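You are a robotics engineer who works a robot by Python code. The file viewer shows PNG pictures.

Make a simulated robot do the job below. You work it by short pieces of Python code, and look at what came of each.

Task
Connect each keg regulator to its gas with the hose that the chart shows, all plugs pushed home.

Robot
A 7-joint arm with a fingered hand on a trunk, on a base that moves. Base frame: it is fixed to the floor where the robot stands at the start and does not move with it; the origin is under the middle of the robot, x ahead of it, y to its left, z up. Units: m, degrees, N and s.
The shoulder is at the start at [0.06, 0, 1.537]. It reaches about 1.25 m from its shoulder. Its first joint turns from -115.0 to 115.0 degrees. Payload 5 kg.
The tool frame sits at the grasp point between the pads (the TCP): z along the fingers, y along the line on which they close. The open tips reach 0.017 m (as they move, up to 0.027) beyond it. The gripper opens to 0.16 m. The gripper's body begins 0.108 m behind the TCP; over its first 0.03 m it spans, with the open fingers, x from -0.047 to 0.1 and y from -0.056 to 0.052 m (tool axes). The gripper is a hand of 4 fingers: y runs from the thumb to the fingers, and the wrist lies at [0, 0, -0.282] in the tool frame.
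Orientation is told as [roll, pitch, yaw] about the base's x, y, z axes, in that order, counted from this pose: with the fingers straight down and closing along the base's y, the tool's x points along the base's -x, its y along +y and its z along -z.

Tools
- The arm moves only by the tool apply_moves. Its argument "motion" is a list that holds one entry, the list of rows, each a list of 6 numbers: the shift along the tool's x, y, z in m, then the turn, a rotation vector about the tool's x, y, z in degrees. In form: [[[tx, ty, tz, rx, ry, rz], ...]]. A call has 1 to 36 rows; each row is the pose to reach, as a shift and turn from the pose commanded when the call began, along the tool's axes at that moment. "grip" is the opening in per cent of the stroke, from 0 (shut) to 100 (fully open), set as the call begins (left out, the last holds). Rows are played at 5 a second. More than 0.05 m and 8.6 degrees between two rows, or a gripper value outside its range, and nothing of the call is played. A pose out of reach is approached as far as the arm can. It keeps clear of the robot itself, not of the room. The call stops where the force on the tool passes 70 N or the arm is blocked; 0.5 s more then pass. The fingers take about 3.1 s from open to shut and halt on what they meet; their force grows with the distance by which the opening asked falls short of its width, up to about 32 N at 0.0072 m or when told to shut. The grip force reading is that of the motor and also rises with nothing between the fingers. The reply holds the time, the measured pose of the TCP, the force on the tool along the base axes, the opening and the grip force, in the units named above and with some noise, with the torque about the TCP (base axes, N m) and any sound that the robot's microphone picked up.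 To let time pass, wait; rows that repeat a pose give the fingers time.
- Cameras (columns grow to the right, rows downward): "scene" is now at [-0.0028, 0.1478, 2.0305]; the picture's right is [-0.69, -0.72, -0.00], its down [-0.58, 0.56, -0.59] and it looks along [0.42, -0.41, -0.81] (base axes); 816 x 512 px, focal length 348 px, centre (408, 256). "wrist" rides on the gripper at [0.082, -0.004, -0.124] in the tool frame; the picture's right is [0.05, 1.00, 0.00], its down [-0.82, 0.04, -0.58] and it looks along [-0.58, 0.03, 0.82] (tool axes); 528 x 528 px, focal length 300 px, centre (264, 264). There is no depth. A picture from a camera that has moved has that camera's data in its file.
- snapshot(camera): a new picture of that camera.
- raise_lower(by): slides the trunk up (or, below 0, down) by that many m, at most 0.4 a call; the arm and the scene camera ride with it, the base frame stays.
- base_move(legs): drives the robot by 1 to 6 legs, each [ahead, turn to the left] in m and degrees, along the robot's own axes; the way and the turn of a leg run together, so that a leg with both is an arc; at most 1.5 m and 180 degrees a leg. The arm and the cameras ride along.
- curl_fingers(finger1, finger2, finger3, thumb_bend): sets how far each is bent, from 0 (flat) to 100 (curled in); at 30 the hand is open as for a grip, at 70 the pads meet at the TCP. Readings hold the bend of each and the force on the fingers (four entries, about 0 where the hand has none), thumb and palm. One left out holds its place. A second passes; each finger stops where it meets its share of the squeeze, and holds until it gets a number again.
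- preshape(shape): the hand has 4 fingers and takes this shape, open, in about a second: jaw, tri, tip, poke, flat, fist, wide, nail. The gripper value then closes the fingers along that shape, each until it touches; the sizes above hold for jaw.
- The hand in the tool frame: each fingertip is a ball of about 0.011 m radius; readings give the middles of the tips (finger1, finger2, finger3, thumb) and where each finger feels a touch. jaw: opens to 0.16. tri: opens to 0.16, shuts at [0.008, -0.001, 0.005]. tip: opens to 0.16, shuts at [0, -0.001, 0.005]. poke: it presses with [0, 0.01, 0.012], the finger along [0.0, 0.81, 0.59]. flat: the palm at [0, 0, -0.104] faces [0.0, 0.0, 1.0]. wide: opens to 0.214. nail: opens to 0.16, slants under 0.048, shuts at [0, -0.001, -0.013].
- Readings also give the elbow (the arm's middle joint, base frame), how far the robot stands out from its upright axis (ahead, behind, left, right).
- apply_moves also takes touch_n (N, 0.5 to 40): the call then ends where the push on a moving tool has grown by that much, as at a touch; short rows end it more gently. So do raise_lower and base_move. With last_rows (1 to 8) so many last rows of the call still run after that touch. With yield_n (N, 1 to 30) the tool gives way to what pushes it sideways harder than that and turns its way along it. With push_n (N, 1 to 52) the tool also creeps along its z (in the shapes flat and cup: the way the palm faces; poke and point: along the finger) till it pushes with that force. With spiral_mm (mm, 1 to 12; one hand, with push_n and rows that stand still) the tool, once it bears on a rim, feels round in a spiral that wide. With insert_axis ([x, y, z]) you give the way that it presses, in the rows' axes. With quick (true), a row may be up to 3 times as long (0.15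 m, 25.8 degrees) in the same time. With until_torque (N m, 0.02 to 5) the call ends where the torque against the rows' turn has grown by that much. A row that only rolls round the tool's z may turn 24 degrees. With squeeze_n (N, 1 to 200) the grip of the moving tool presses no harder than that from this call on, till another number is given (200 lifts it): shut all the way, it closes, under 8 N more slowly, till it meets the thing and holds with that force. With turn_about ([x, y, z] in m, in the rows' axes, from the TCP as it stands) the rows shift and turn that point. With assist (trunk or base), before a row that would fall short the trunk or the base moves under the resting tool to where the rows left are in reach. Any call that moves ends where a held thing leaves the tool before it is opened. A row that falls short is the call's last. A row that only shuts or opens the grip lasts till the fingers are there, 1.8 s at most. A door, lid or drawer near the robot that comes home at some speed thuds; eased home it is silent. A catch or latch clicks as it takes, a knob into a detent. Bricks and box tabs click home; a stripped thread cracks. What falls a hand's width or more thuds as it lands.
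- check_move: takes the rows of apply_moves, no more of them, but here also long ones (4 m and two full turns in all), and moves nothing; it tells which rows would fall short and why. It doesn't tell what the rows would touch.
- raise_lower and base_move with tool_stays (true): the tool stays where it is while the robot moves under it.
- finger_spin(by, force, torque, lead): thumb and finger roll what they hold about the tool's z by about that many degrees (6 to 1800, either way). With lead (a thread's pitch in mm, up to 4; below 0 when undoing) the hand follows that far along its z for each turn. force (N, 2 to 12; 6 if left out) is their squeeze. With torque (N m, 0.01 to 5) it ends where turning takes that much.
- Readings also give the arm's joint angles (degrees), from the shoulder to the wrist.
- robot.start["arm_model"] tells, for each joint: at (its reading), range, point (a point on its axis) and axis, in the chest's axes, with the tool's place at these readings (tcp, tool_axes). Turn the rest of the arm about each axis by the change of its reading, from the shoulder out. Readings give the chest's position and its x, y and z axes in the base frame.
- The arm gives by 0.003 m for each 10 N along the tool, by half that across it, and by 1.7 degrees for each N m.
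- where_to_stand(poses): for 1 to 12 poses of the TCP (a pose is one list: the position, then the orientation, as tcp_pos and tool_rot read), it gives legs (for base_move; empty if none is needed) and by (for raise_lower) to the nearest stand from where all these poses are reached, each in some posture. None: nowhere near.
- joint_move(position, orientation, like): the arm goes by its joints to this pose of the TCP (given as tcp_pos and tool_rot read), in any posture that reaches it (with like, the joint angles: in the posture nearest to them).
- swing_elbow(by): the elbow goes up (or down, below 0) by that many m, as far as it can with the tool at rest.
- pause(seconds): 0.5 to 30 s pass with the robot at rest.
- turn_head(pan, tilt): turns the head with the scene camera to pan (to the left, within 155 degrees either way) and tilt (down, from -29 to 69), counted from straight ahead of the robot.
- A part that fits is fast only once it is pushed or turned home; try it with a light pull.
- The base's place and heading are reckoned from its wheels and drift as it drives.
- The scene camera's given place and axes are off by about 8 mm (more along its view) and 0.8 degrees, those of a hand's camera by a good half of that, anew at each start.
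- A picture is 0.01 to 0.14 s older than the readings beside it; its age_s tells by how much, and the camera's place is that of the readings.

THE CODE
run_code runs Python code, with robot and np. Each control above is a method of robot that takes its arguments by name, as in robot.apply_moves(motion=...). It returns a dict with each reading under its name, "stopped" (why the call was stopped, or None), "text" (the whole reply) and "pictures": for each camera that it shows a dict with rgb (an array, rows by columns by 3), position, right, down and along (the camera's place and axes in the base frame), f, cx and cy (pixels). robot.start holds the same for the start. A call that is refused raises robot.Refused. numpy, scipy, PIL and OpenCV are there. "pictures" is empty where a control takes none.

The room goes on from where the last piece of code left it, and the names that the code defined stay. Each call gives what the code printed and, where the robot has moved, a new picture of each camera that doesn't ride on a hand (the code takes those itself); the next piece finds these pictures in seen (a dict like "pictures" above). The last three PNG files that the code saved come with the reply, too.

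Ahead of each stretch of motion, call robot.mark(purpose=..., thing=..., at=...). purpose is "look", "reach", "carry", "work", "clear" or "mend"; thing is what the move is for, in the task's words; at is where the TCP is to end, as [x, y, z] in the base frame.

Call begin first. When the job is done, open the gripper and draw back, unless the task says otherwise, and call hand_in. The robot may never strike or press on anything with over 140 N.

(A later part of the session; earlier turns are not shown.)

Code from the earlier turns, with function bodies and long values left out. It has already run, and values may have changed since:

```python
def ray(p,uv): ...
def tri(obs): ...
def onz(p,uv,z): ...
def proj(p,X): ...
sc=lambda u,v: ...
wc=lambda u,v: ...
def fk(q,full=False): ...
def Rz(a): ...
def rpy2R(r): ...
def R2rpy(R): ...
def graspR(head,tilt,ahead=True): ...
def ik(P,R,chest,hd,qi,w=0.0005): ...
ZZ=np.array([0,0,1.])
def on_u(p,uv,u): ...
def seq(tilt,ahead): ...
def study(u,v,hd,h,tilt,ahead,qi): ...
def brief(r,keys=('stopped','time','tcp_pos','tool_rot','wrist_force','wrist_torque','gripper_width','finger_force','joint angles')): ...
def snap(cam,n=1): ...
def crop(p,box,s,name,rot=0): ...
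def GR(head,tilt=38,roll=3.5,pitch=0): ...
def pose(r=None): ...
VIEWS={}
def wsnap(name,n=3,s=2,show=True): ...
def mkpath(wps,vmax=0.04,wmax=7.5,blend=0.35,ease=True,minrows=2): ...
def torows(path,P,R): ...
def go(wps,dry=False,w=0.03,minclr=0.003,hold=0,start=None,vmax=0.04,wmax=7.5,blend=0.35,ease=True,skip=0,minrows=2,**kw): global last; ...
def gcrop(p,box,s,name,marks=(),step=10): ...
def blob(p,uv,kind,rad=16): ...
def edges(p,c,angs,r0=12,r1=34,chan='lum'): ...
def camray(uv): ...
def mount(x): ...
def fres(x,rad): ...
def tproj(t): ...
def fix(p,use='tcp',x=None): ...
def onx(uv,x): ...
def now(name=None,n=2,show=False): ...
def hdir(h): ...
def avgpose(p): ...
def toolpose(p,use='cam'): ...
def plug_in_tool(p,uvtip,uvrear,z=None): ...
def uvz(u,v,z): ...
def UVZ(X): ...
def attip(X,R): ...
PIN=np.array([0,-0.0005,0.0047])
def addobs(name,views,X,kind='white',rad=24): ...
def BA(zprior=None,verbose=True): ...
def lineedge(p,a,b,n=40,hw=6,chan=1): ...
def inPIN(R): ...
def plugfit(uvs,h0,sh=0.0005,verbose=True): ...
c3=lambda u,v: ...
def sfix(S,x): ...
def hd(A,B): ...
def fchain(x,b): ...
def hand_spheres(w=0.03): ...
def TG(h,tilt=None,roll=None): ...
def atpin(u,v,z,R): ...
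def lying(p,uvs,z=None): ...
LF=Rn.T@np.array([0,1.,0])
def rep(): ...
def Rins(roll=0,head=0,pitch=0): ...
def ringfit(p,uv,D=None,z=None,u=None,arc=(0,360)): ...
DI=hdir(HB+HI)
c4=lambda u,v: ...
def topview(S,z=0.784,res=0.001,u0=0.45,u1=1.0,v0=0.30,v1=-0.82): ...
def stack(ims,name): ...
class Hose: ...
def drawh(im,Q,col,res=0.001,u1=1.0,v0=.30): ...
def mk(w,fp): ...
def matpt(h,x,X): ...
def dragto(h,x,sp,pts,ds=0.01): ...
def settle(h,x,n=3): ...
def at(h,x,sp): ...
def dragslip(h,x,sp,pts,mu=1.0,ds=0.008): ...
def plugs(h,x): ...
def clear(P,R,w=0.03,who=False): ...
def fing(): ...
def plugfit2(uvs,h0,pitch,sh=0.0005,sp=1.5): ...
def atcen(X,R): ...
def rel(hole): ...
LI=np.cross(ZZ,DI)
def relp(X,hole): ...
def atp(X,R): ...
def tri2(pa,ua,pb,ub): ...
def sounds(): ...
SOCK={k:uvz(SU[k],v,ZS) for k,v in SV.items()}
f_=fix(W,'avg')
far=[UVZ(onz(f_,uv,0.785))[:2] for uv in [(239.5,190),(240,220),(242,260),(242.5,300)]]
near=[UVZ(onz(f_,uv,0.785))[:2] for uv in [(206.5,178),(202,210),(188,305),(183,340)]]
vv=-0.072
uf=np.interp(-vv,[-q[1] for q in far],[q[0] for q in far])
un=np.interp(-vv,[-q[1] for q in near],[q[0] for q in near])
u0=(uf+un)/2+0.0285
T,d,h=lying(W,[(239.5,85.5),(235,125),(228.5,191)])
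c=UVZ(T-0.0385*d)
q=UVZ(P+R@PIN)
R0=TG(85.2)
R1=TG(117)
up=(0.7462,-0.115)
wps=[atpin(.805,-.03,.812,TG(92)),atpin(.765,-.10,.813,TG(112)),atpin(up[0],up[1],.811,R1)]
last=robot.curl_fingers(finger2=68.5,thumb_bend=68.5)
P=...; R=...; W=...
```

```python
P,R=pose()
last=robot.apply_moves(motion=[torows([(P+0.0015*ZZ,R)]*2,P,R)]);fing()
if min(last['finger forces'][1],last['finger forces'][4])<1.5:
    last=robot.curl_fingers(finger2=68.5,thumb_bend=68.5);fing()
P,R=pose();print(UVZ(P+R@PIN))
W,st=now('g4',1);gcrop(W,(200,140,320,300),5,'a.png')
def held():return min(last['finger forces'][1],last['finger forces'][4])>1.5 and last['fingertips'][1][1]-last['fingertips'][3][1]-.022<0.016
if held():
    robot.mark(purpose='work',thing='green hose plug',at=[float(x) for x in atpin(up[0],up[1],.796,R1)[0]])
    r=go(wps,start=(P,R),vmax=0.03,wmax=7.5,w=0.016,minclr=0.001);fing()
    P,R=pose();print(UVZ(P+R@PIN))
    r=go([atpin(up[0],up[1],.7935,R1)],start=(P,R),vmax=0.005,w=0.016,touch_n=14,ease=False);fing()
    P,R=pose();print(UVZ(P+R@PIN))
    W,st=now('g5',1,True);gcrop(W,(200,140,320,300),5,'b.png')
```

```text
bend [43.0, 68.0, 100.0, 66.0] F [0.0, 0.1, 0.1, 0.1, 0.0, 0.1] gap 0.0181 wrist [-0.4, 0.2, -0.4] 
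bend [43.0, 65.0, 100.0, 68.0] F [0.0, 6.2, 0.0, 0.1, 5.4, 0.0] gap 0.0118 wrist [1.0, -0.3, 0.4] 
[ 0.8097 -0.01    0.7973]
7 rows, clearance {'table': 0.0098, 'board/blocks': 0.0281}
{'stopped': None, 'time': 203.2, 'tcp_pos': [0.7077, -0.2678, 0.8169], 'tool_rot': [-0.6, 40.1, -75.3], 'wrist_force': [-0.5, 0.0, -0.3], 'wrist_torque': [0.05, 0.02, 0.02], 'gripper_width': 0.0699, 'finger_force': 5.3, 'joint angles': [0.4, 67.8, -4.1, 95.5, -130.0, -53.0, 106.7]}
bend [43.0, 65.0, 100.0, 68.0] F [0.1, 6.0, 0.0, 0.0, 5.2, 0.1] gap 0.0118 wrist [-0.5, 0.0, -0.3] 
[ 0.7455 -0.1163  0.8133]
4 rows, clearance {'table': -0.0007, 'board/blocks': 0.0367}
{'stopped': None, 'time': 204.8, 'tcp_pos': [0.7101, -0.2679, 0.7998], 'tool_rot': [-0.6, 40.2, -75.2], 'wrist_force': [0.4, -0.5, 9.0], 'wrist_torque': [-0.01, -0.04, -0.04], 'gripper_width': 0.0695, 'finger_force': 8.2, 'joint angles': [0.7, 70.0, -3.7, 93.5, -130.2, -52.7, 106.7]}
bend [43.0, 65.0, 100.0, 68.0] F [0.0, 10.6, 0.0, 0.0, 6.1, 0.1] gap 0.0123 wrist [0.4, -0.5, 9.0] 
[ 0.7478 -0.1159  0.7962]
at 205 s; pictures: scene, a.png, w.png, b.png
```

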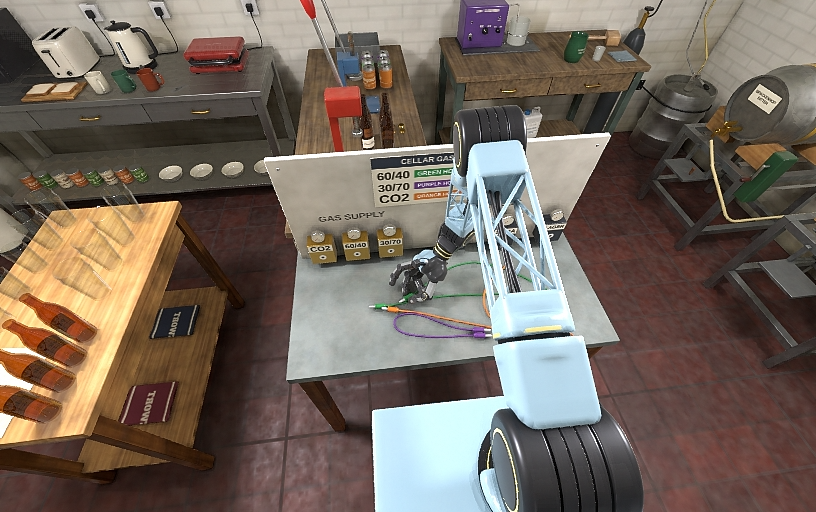

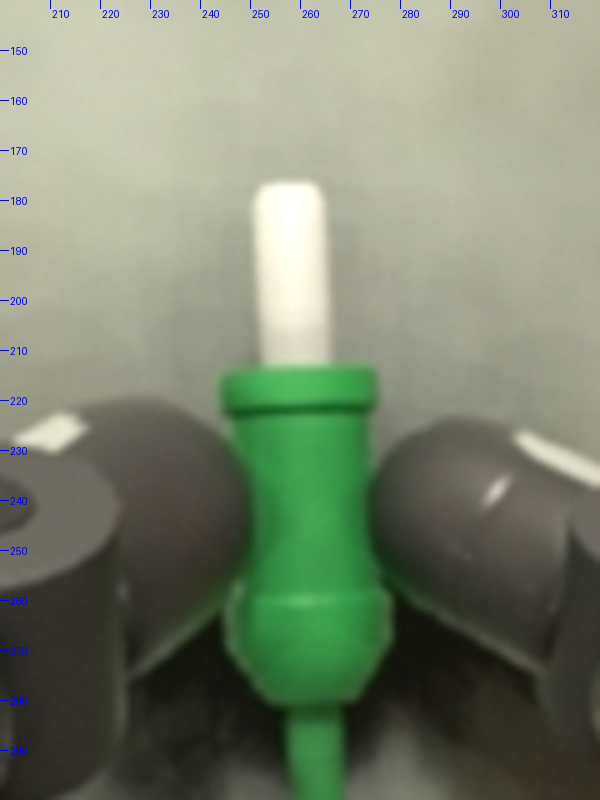

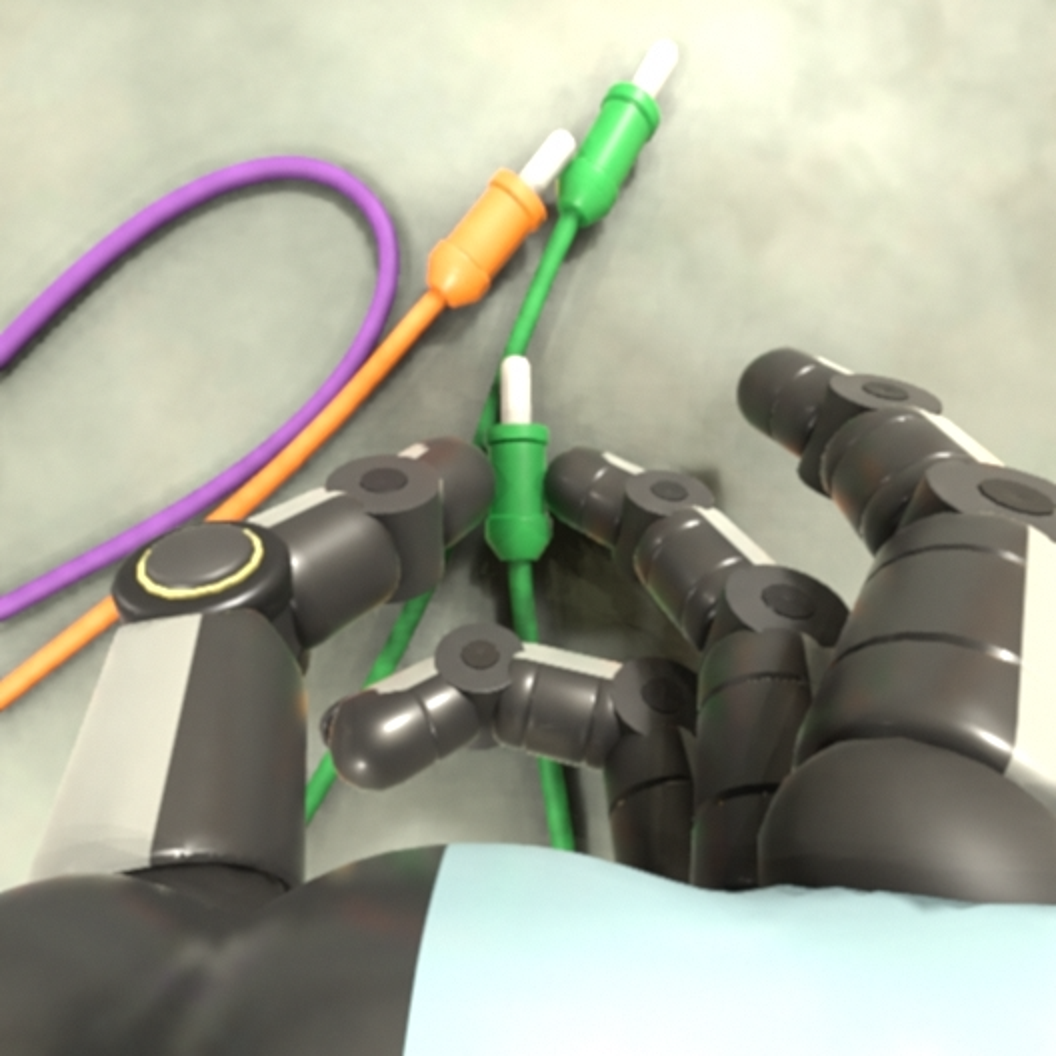

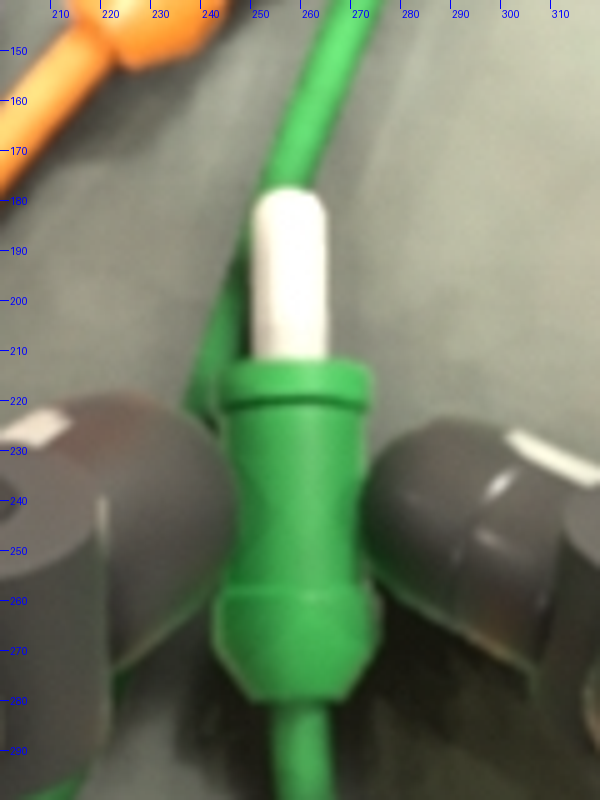

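```python
def mask(p,col):
    a=p['rgb'].astype(int);r_,g_,b_=a[...,0],a[...,1],a[...,2]
    return {'green':(g_>r_*1.35+4)&(g_>b_*1.25+4),'orange':(r_>g_*1.3+6)&(r_>b_*1.9+6),'purple':(b_>g_*1.35+6)&(r_>g_*1.15)}[col]
def strand(p,col,bands,z=0.7837):
    m=mask(p,col);f_=fix(p,'avg');Q=[]
    for y0,y1,x0,x1 in bands:
        for y in range(y0,y1,3):
            xs=np.nonzero(m[y,x0:x1])[0]
            if 6<=len(xs)<=18 and xs[-1]-xs[0]<=len(xs)+1 and xs[0]>0 and xs[-1]<x1-x0-1:Q.append(UVZ(onz(f_,(x0+xs.mean()+.5,y+.5),z))[:2])
    return np.array(Q)
Q=strand(W,'green',[(125,175,235,300),(298,335,175,235)]);cf=np.polyfit(Q[:,1],Q[:,0],2);print(len(Q),np.polyval(cf,[-.08,-.1,-.12]))
vv=-0.105;R1=TG(120)
def over(u,v,z,R,left):return (uvz(u,v,z)-R@(PIN+left*LF),R)
P,R=pose()
r=go([atpin(.747,-.114,.808,TG(118)),over(np.polyval(cf,vv),vv,.8085,R1,-0.0022)],start=(P,R),vmax=0.014,w=0.016,ease=False);fing()
W,st=now('g6',1);P,R=pose()
Q=strand(W,'green',[(135,172,245,330),(300,338,185,250)]);print(len(Q),Q[[0,-1]])
cf=np.polyfit(Q[:,1],Q[:,0],2 if np.ptp(Q[:,1])>0.07 else 1);uu=np.polyval(cf,vv);print(uu,UVZ(P+R@(PIN-0.0022*LF)))
assert abs(uu-0.733)<0.02
r=go([over(uu,vv,.8045,R1,-0.0022),over(uu,vv,.7935,R1,-0.0022)],start=(P,R),vmax=0.005,w=0.016,touch_n=14,ease=False,blend=.2);fing()
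P,R=pose();print(UVZ(P+R@(PIN-0.0022*LF)))
gcrop(W,(160,120,340,350),4,'a.png')
W,st=now('g7',1);gcrop(W,(200,140,320,300),5,'b.png')
```

```text
30 [0.7312 0.7344 0.7375]
2 rows, clearance {'table': 0.0136, 'board/blocks': 0.0432}
{'stopped': 'stopped in row 2: the held thing left the tool; the commanded pose is now the measured one', 'time': 206.4, 'tcp_pos': [0.7013, -0.2595, 0.8088], 'tool_rot': [-0.9, 39.8, -72.8], 'wrist_force': [0.2, -0.5, -0.1], 'wrist_torque': [-0.01, 0.02, 0.01], 'gripper_width': 0.0714, 'finger_force': 0.0, 'joint angles': [-0.7, 68.5, -4.1, 95.1, -131.3, -52.7, 106.2]}
bend [43.0, 68.0, 100.0, 68.0] F [0.1, 0.0, 0.1, 0.1, 0.1, 0.0] gap 0.0091 wrist [0.2, -0.5, -0.1] 
15 [[ 0.7246 -0.0398]
 [ 0.7282 -0.1588]]
0.7249142405704238 [ 0.7393 -0.1085  0.8052]
5 rows, clearance {'table': -0.0007, 'board/blocks': 0.0485}
{'stopped': None, 'time': 208.0, 'tcp_pos': [0.6883, -0.2527, 0.8008], 'tool_rot': [-0.4, 40.0, -71.9], 'wrist_force': [0.3, 2.8, 12.8], 'wrist_torque': [0.1, 0.01, -0.02], 'gripper_width': 0.073, 'finger_force': 5.7, 'joint angles': [-0.7, 68.9, -3.7, 96.7, -130.4, -51.4, 104.0]}
bend [43.0, 67.0, 100.0, 68.0] F [0.1, 7.3, 0.0, 0.1, 4.1, 0.1] gap 0.0113 wrist [0.3, 2.8, 12.8] 
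[ 0.7252 -0.1044  0.7972]
at 208 s; pictures: scene, a.png, b.png
```

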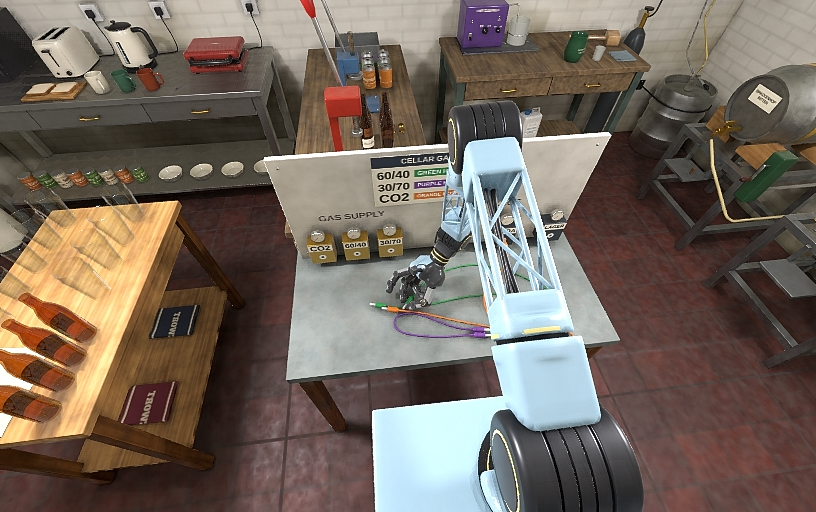

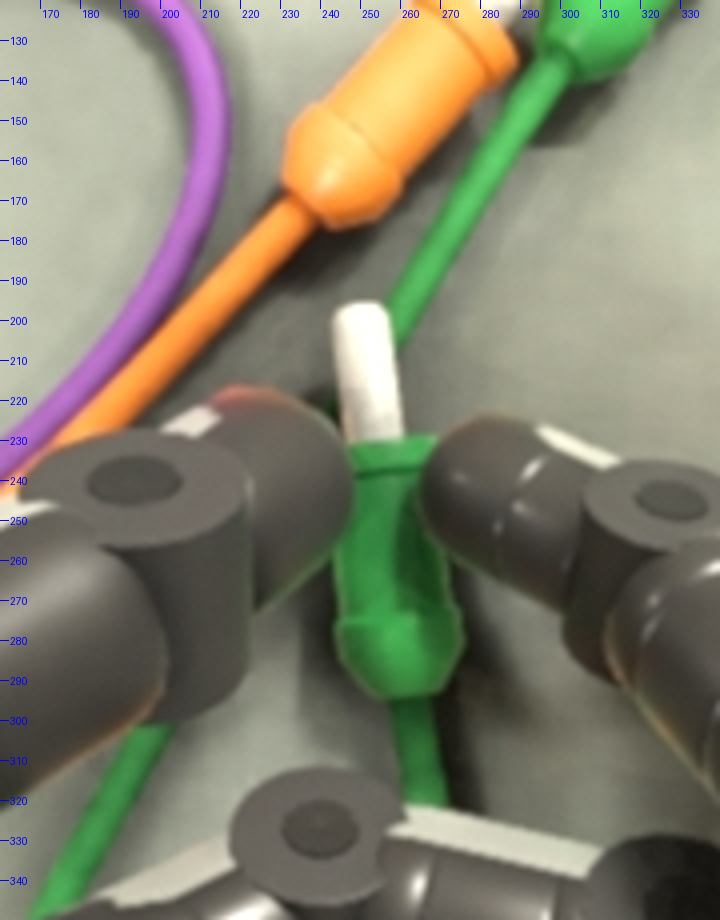

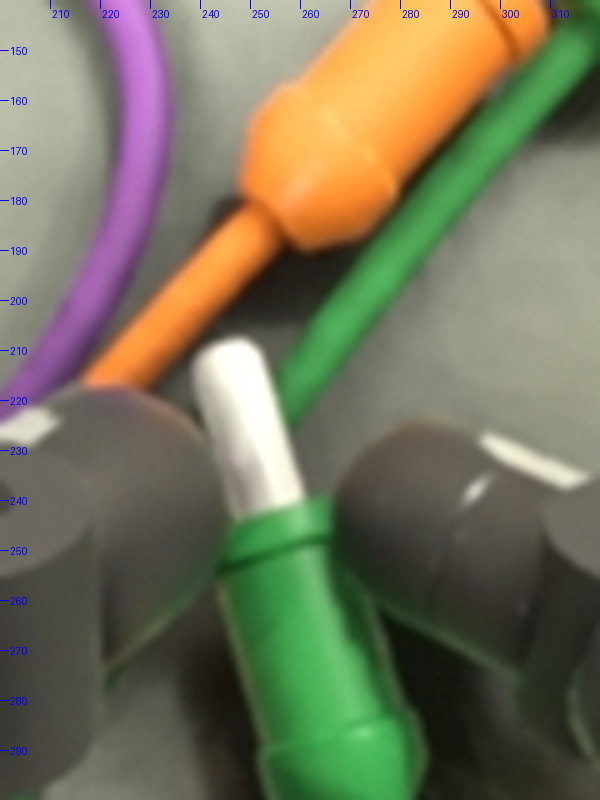

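```python
print(robot.start['arm_model']['range'])
P,R=pose()
robot.mark(purpose='mend',thing='green hose plug',at=[float(x) for x in atpin(.735,-.12,.822,TG(122))[0]])
q=UVZ(P+R@PIN)
r=go([atpin(q[0],q[1],.81,TG(120)),atpin(.733,-.118,.822,TG(122))],start=(P,R),vmax=0.012,w=0.016,ease=False)
last=robot.curl_fingers(finger2=63.5,thumb_bend=63.5);fing()
P,R=pose();print(UVZ(P+R@PIN))
W,st=now('g8',2,True);gcrop(W,(180,140,340,320),5,'a.png')
S=snap('scene',3);topview(S).save('b.png')
```

```text
[[-112.0, 112.0], [-18.0, 155.0], [-147.0, 147.0], [2.0, 147.0], [-164.0, 164.0], [-115.0, 115.0], [-172.0, 172.0]]
3 rows, clearance {'table': 0.0136, 'board/blocks': 0.0536}
{'stopped': 'stopped in row 3: the held thing left the tool; the commanded pose is now the measured one', 'time': 209.2, 'tcp_pos': [0.6919, -0.2596, 0.8142], 'tool_rot': [-0.8, 40.0, -71.5], 'wrist_force': [0.2, 0.3, 0.8], 'wrist_torque': [0.02, 0.04, -0.01], 'gripper_width': 0.072, 'finger_force': 0.0, 'joint angles': [-1.2, 67.6, -5.0, 96.6, -131.3, -53.3, 104.6]}
bend [43.0, 64.0, 100.0, 63.0] F [0.0, 0.1, 0.0, 0.0, 0.0, 0.0] gap 0.0279 wrist [-0.6, -0.2, 0.6] 
[ 0.7281 -0.1113  0.8103]
at 210 s; pictures: scene, w.png, a.png, b.png
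```

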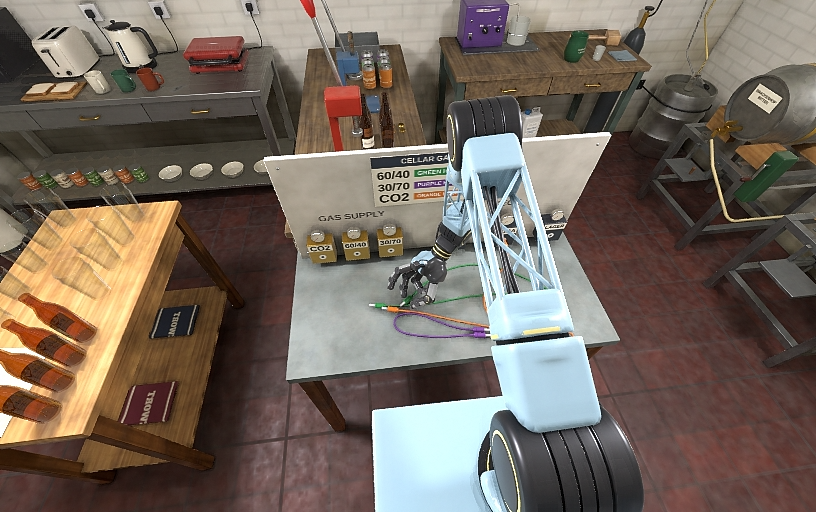

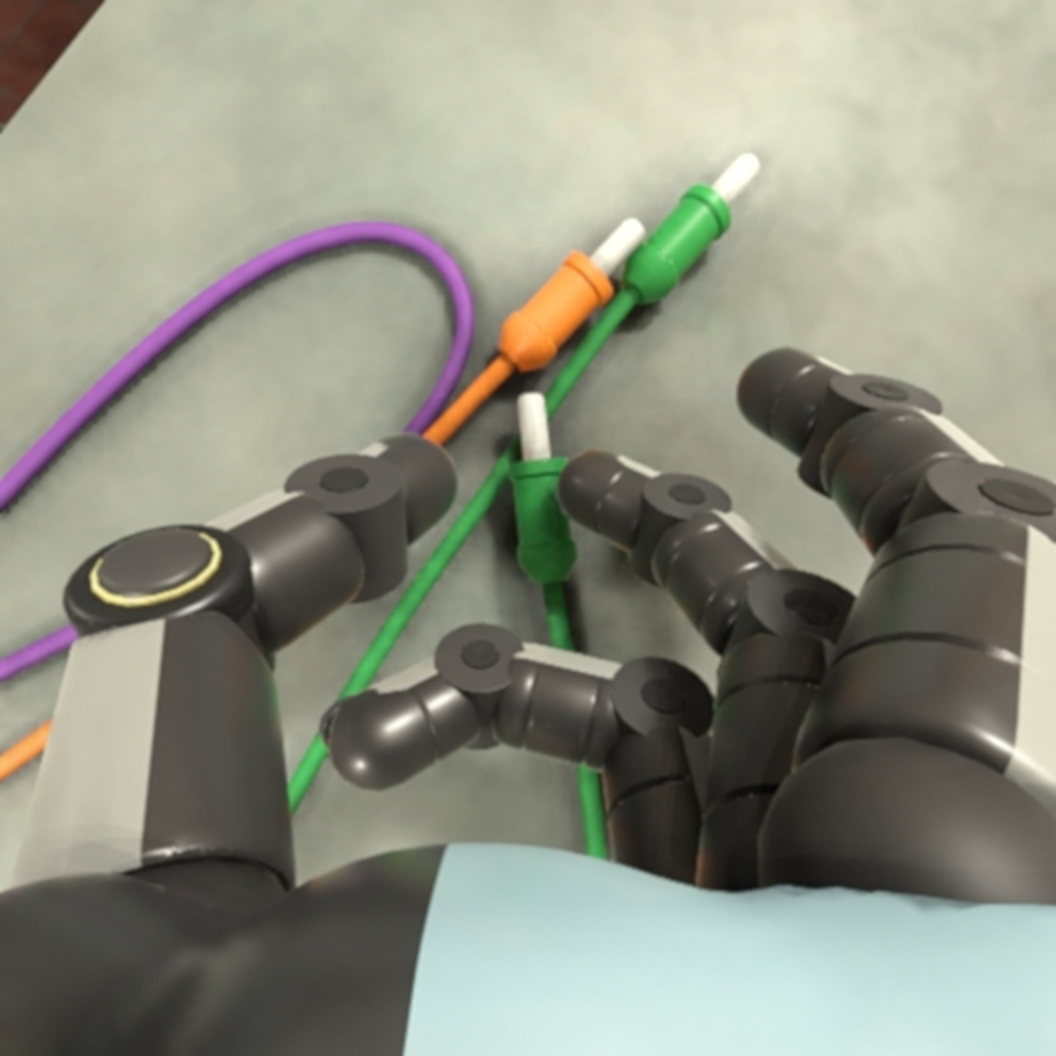

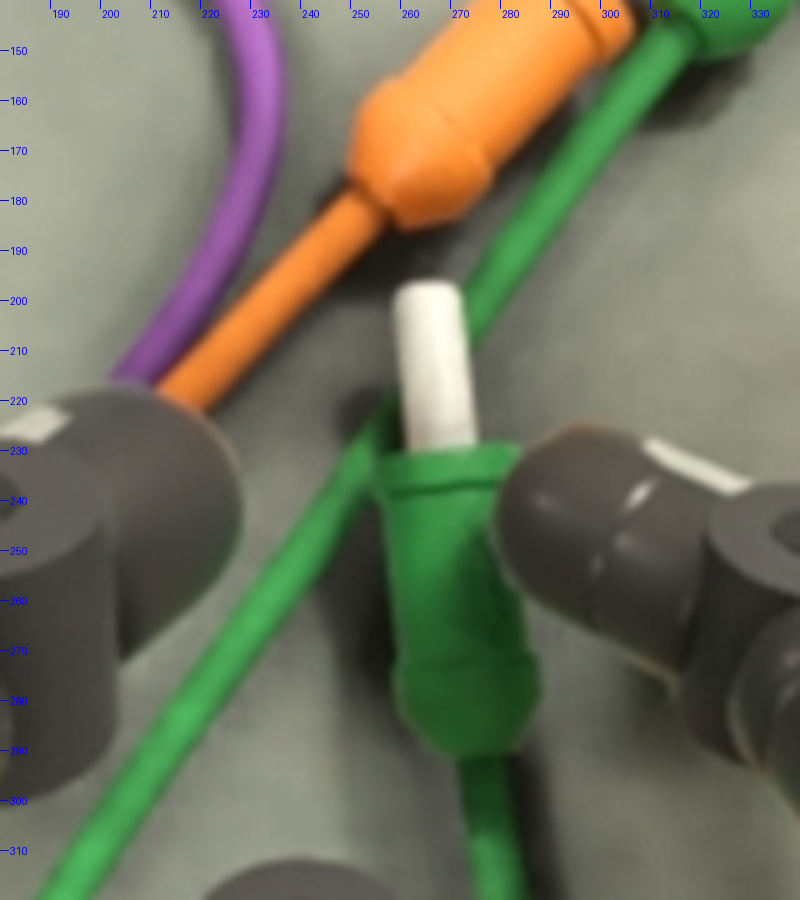

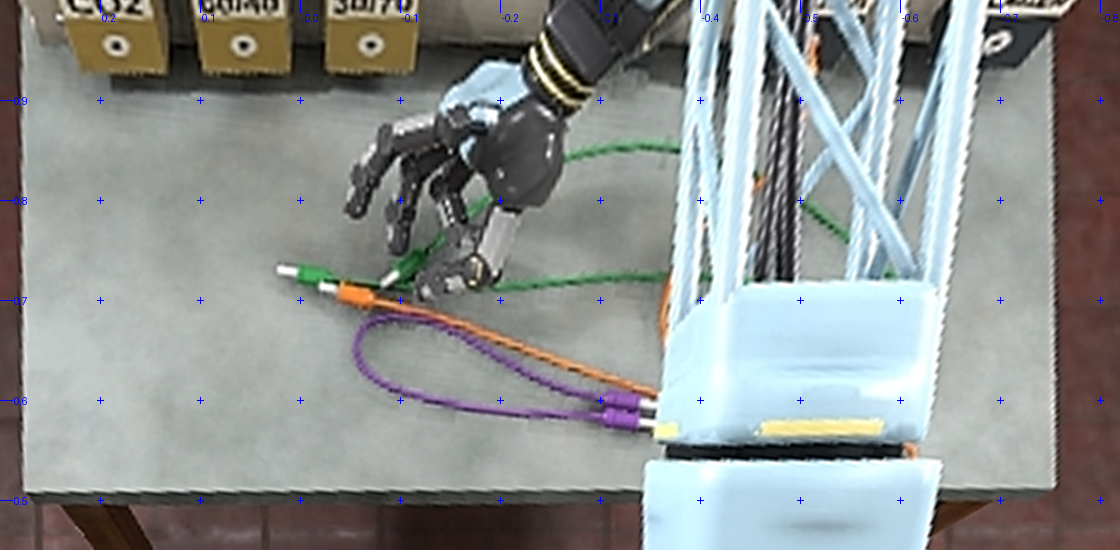

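```python
T,d,h=lying(W,[(265.5,196.3),(269,237.3),(274,291)])
c=T-0.039*d;print(UVZ(c))
last=robot.curl_fingers(finger2=65.3,thumb_bend=65.3);fing()
R0=TG(h,40,-1.0);P,R=pose()
b=c-0.013*d
robot.mark(purpose='mend',thing='green hose plug',at=[float(x) for x in atp(c+0.0065*ZZ,R0)[0]])
def atz(X,z,R):return atp(np.array([X[0],X[1],z]),R)
go([atz(b,.803,R0),atz(b,.7925,R0)],start=(P,R),vmax=0.008,w=0.02,dry=True)
r=go([atz(b,.804,R0),atz(b,.799,R0)],start=(P,R),vmax=0.008,wmax=5,w=0.02,ease=False);P,R=pose()
r=go([atz(b,.7925,R0)],start=(P,R),vmax=0.0015,w=0.02,touch_n=1.8,ease=False);fing()
P,R=pose();zt=(P+R@PIN)[2];print(UVZ(P+R@PIN),UVZ(b))
r=go([atz(c,zt+0.0006,R0)],start=(P,R),vmax=0.005,w=0.02,ease=False);fing()
P,R=pose();print(UVZ(P+R@PIN))
W,st=now('g9',2,True);gcrop(W,(180,140,340,320),5,'a.png')
```

```text
tip [ 0.7164 -0.0816  0.789 ] heading 128.8 len 0.0559
[ 0.7408 -0.112   0.789 ]
bend [43.0, 65.0, 100.0, 65.0] F [0.0, 0.0, 0.0, 0.0, 0.0, 0.1] gap 0.0213 wrist [-0.1, 0.2, -0.5] 
6 rows, clearance {'table': -0.0019, 'board/blocks': 0.0085}
every row is in reach
fingertips at the last pose, as now bent (base frame): [[0.756, -0.22, 0.81], [0.727, -0.261, 0.792], [0.714, -0.336, 0.819], [0.688, -0.283, 0.794]]
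4 rows, clearance {'table': 0.0046, 'board/blocks': 0.0132}
{'stopped': None, 'time': 212.4, 'tcp_pos': [0.711, -0.2744, 0.8053], 'tool_rot': [-1.6, 40.2, -63.7], 'wrist_force': [0.5, 0.5, -0.6], 'wrist_torque': [-0.01, 0.02, -0.02], 'gripper_width': 0.0776, 'finger_force': 0.0, 'joint angles': [-3.3, 71.1, -7.4, 88.4, -137.2, -59.5, 105.2]}
7 rows, clearance {'table': -0.0019, 'board/blocks': 0.0085}
{'stopped': "stopped in row 5: the force on the tool changed by as much as was asked; the commanded pose now lies on the row's line, as far along as the tool got", 'time': 214.0, 'tcp_pos': [0.7097, -0.2745, 0.7985], 'tool_rot': [-1.7, 40.1, -63.8], 'wrist_force': [0.2, -0.3, 1.6], 'wrist_torque': [-0.05, 0.08, 0.02], 'gripper_width': 0.0772, 'finger_force': 1.0, 'joint angles': [-3.4, 71.6, -7.4, 88.2, -137.0, -59.3, 105.1]}
bend [43.0, 65.0, 100.0, 66.0] F [0.0, 0.1, 0.0, 0.0, 2.2, 0.1] gap 0.0213 wrist [0.2, -0.3, 1.6] 
[ 0.7483 -0.1229  0.7949] [ 0.749  -0.1221  0.789 ]
3 rows, clearance {'table': 0.0007, 'board/blocks': 0.0122}
{'stopped': None, 'time': 214.9, 'tcp_pos': [0.7044, -0.2621, 0.7998], 'tool_rot': [-1.2, 39.7, -63.9], 'wrist_force': [-1.0, -0.6, -0.6], 'wrist_torque': [-0.01, 0.01, 0.04], 'gripper_width': 0.078, 'finger_force': 0.0, 'joint angles': [-4.1, 70.8, -7.0, 90.1, -135.8, -57.6, 104.7]}
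bend [43.0, 65.0, 100.0, 64.0] F [0.0, 0.0, 0.1, 0.0, 0.0, 0.1] gap 0.0213 wrist [-1.0, -0.6, -0.6] 
[ 0.7406 -0.1118  0.7962]
at 215 s; pictures: scene, w.png, a.png
```

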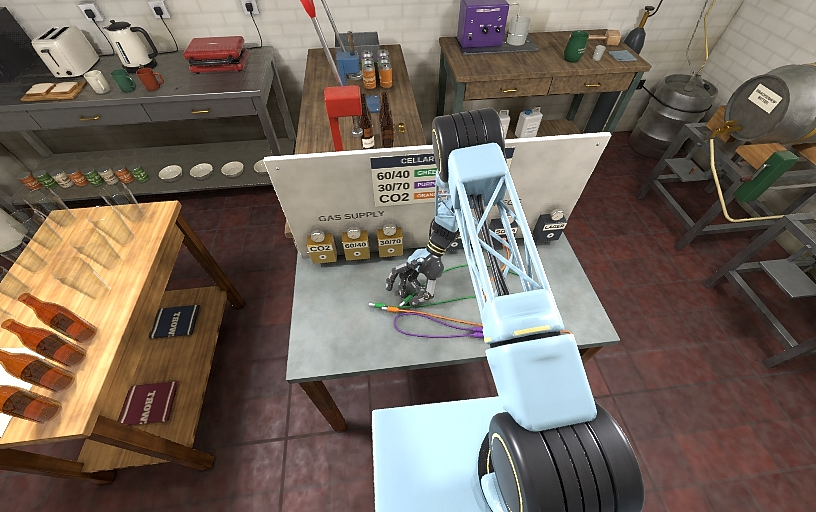

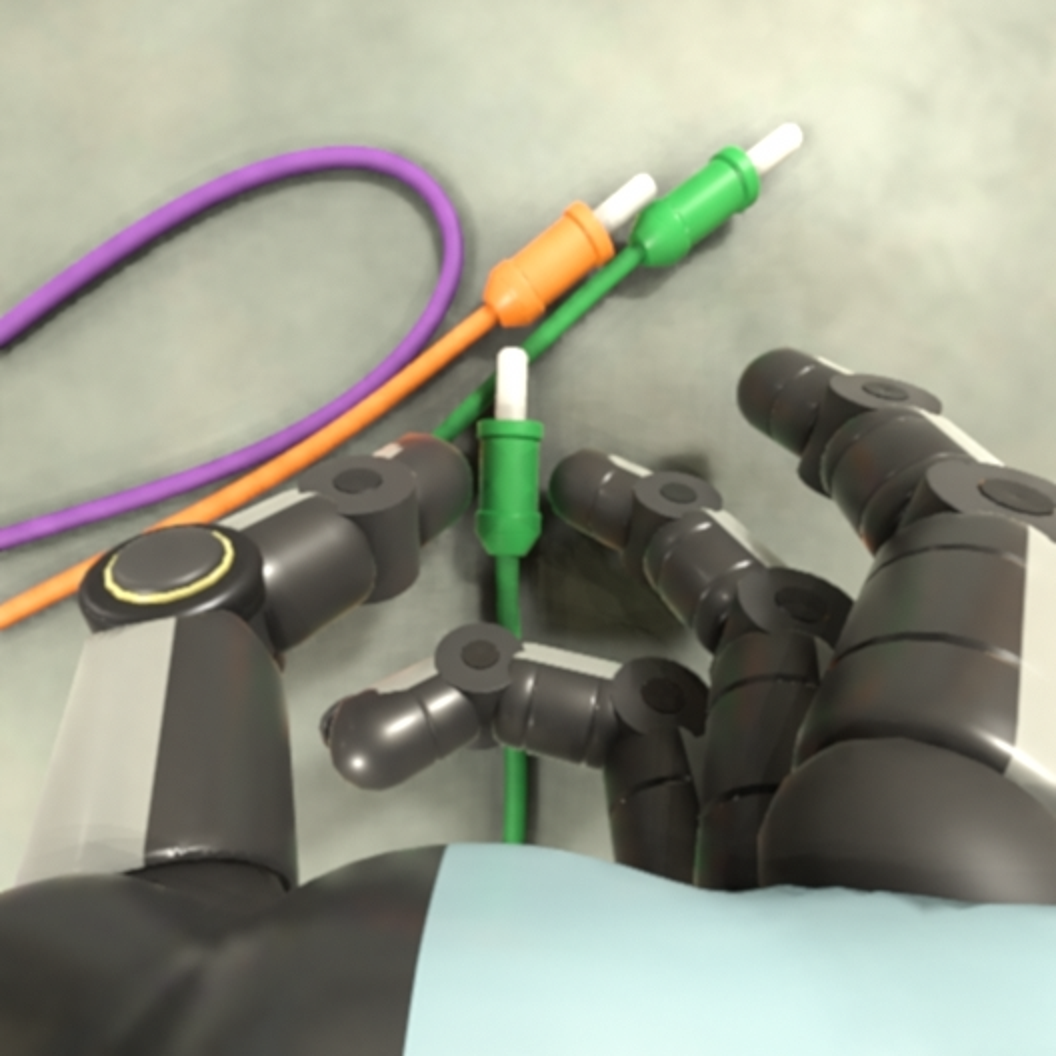

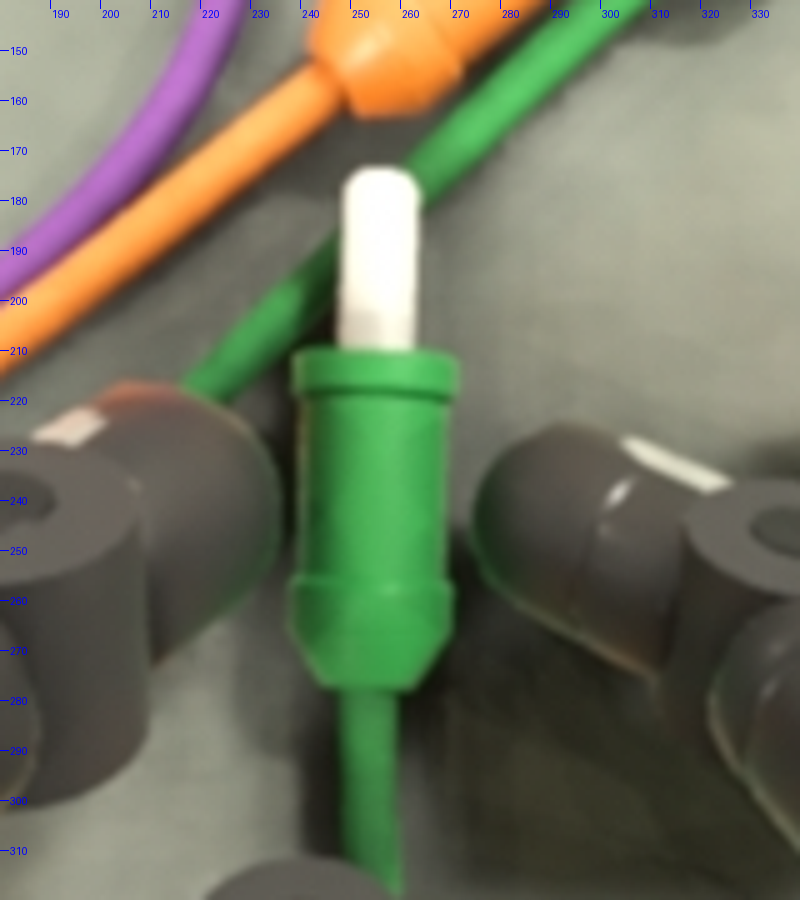

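```python
Qa=strand(VIEWS['g8'],'green',[(255,345,160,245),(372,402,135,170)]);Qb=strand(W,'green',[(130,170,262,325),(195,216,212,247)])
print(Qa[::5],Qb[::3])
vv=-0.135;ua=np.polyval(np.polyfit(Qa[:,1],Qa[:,0],1),vv);print('g8',ua)
def gap():return last['fingertips'][1][1]-last['fingertips'][3][1]-.022
def ok():return last['stopped'] is None or 'left the tool' not in last['stopped']
P,R=pose()
last=robot.apply_moves(motion=[torows([(P-0.0008*ZZ,R)],P,R)],squeeze_n=11);fing()
last=robot.curl_fingers(finger2=68.5,thumb_bend=68.5);fing()
P,R=pose();q=UVZ(P+R@PIN);print(q)
W,st=now('g10',1);Wa=W
if held():
    R1=TG(124,40,-1.0)
    robot.mark(purpose='work',thing='green hose plug',at=[float(x) for x in atpin(ua,vv,.796,R1)[0]])
    r=go([atpin(q[0],q[1],.807,R),atpin(ua-0.001,vv,.806,R1)],start=(P,R),vmax=0.014,w=0.016,ease=False,blend=.25);fing()
    W,st=now('g11',1);Wb=W;P,R=pose()
    Q=strand(W,'green',[(150,222,275,370)]);uu=ua-0.001
    if len(Q)>5:
        ue=np.polyval(np.polyfit(Q[:,1],Q[:,0],1),vv);print('seen',ue,Q[[0,-1]]);uu=(uu+np.clip(ue,uu-.008,uu+.008))/2
    if ok() and held():
        r=go([atpin(uu,vv,.803,R1),atpin(uu,vv,.7935,R1)],start=(P,R),vmax=0.005,w=0.016,touch_n=14,ease=False,blend=.2);fing()
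        P,R=pose();print(UVZ(P+R@PIN))
        W,st=now('g12',1,True);gcrop(W,(200,140,320,300),5,'b.png')
    gcrop(Wb,(160,120,380,350),4,'a.png')
```

```text
[[ 0.7219 -0.1217]
 [ 0.7215 -0.1329]
 [ 0.7213 -0.1437]
 [ 0.7212 -0.1545]
 [ 0.7215 -0.1649]
 [ 0.7216 -0.1753]
 [ 0.7231 -0.203 ]
 [ 0.7242 -0.2124]] [[ 0.7216 -0.043 ]
 [ 0.7202 -0.0514]
 [ 0.7197 -0.0591]
 [ 0.7191 -0.0667]
 [ 0.717  -0.0959]
 [ 0.7175 -0.1023]]
g8 0.7210466199647787
bend [43.0, 65.0, 100.0, 64.0] F [0.1, 0.0, 0.1, 0.1, 0.0, 0.0] gap 0.0202 wrist [-0.6, -1.0, 3.4] 
bend [43.0, 66.0, 100.0, 68.0] F [0.1, 10.6, 0.1, 0.0, 6.5, 0.0] gap 0.0123 wrist [-0.3, -0.9, 3.7] 
[ 0.741  -0.112   0.7963]
3 rows, clearance {'table': 0.0117, 'board/blocks': 0.0293}
{'stopped': None, 'time': 217.9, 'tcp_pos': [0.6801, -0.2807, 0.8073], 'tool_rot': [-0.7, 39.9, -68.0], 'wrist_force': [-0.7, 0.5, 0.0], 'wrist_torque': [-0.01, -0.03, 0.01], 'gripper_width': 0.0732, 'finger_force': 3.6, 'joint angles': [-1.4, 68.8, -7.1, 95.4, -132.7, -55.2, 101.9]}
bend [43.0, 66.0, 100.0, 68.0] F [0.0, 3.9, 0.0, 0.0, 3.5, 0.0] gap 0.0126 wrist [-0.7, 0.5, 0.0] 
seen 0.7192941491775668 [[ 0.7209 -0.0605]
 [ 0.7201 -0.1029]]
3 rows, clearance {'table': -0.0008, 'board/blocks': 0.0416}
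{'stopped': None, 'time': 219.1, 'tcp_pos': [0.6804, -0.2809, 0.7987], 'tool_rot': [-1.1, 40.3, -68.4], 'wrist_force': [1.3, 0.0, 5.5], 'wrist_torque': [0.08, -0.07, -0.03], 'gripper_width': 0.0733, 'finger_force': 6.3, 'joint angles': [-1.4, 69.8, -7.2, 94.6, -132.6, -55.6, 101.9]}
bend [43.0, 66.0, 100.0, 67.0] F [0.1, 8.9, 0.0, 0.0, 3.7, 0.0] gap 0.0141 wrist [1.3, 0.0, 5.5] 
[ 0.7211 -0.1349  0.7951]
at 219 s; pictures: scene, w.png, b.png, a.png
```

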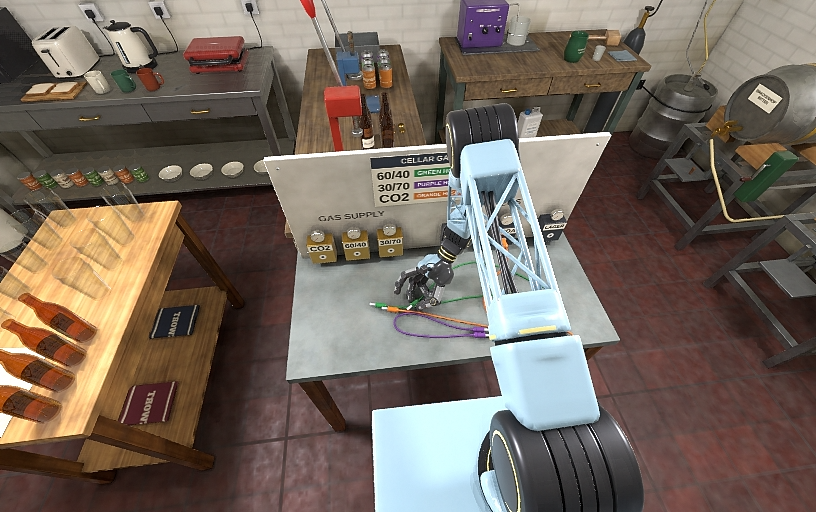

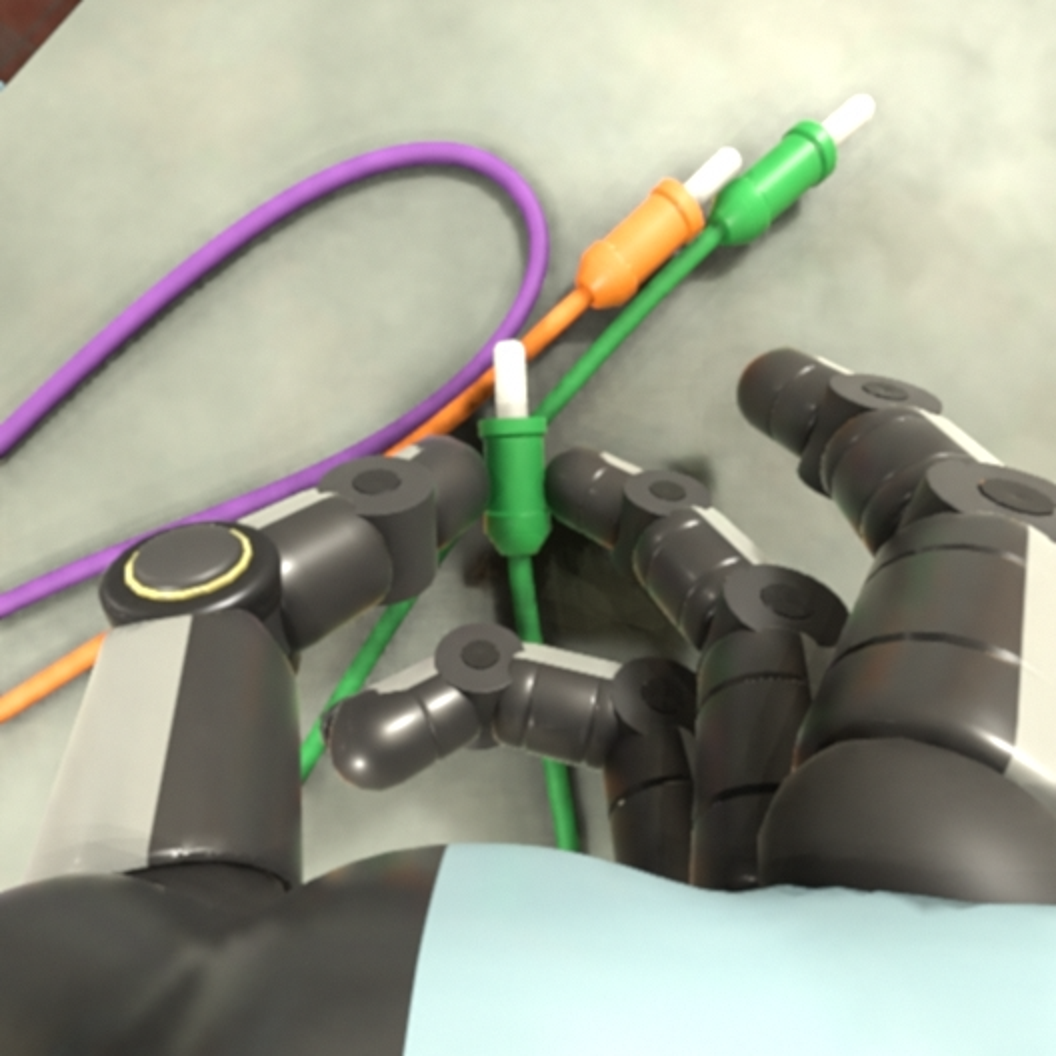

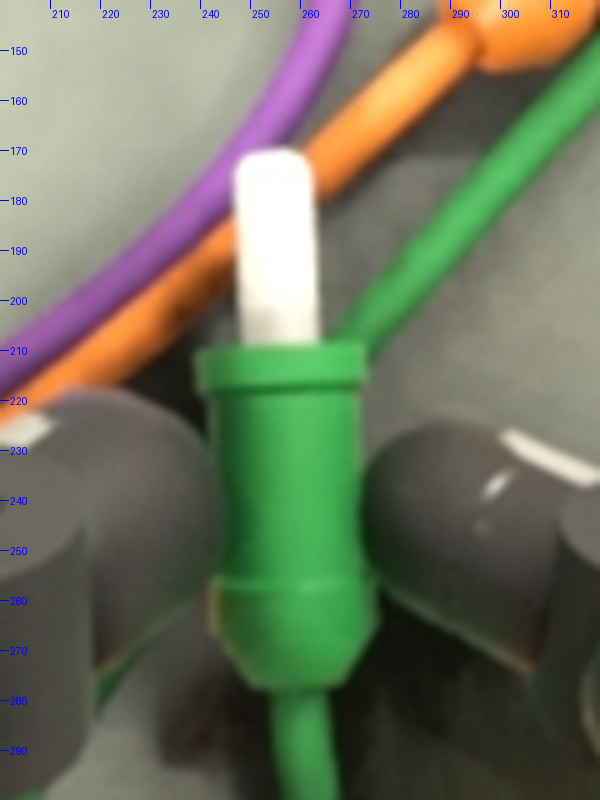

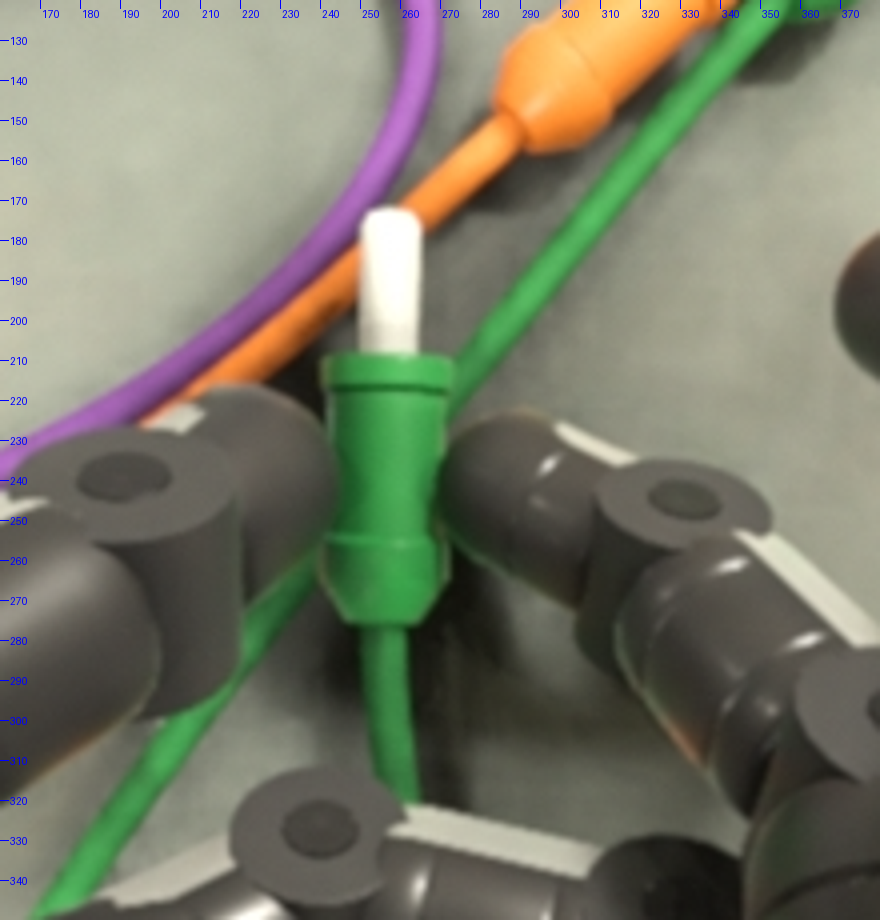

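```python
P,R=pose();q=UVZ(P+R@PIN)
Ri=TG(2,34.2,-0.4);B1=[43]
end=atp(SOCK['6040']-0.050*DI-0.010*ZZ-0.001*LI,Ri)
wps=[atpin(q[0]+.003,q[1]+.002,.822,TG(121)),atpin(.76,-.08,.845,TG(90)),atpin(.80,0.0,.845,TG(48,38)),atpin(.832,.042,.836,TG(14,35)),end]
robot.mark(purpose='carry',thing='green hose plug to 60/40',at=[float(x) for x in end[0]])
r=go(wps,start=(P,R),vmax=0.03,wmax=8,w=0.016,minclr=0.001,hold=1,squeeze_n=13);fing()
P,R=pose();print(relp(P+R@PIN,SOCK['6040']))
W,st=now('g13',1,True);f_=fix(W,'avg')
gcrop(W,(210,90,310,290),6,'a.png',marks=[tuple(proj(f_,SOCK['6040']))])
print(proj(f_,SOCK['6040']))
```

```text
19 rows, clearance {'table': 0.0152, 'board/blocks': 0.0145}
{'stopped': None, 'time': 223.3, 'tcp_pos': [0.8515, -0.1257, 0.8333], 'tool_rot': [0.0, 34.0, 170.5], 'wrist_force': [-0.1, -0.9, 0.9], 'wrist_torque': [0.02, 0.02, 0.1], 'gripper_width': 0.0713, 'finger_force': 4.7, 'joint angles': [-36.1, 62.1, -9.3, 107.1, 26.2, -20.4, 94.5]}
bend [43.0, 65.0, 100.0, 67.0] F [0.0, 4.8, 0.1, 0.1, 4.6, 0.0] gap 0.014 wrist [-0.1, -0.9, 0.9] 
[-0.0504 -0.     -0.0126]
[262.017  134.6003]
at 224 s; pictures: scene, w.png, a.png
```

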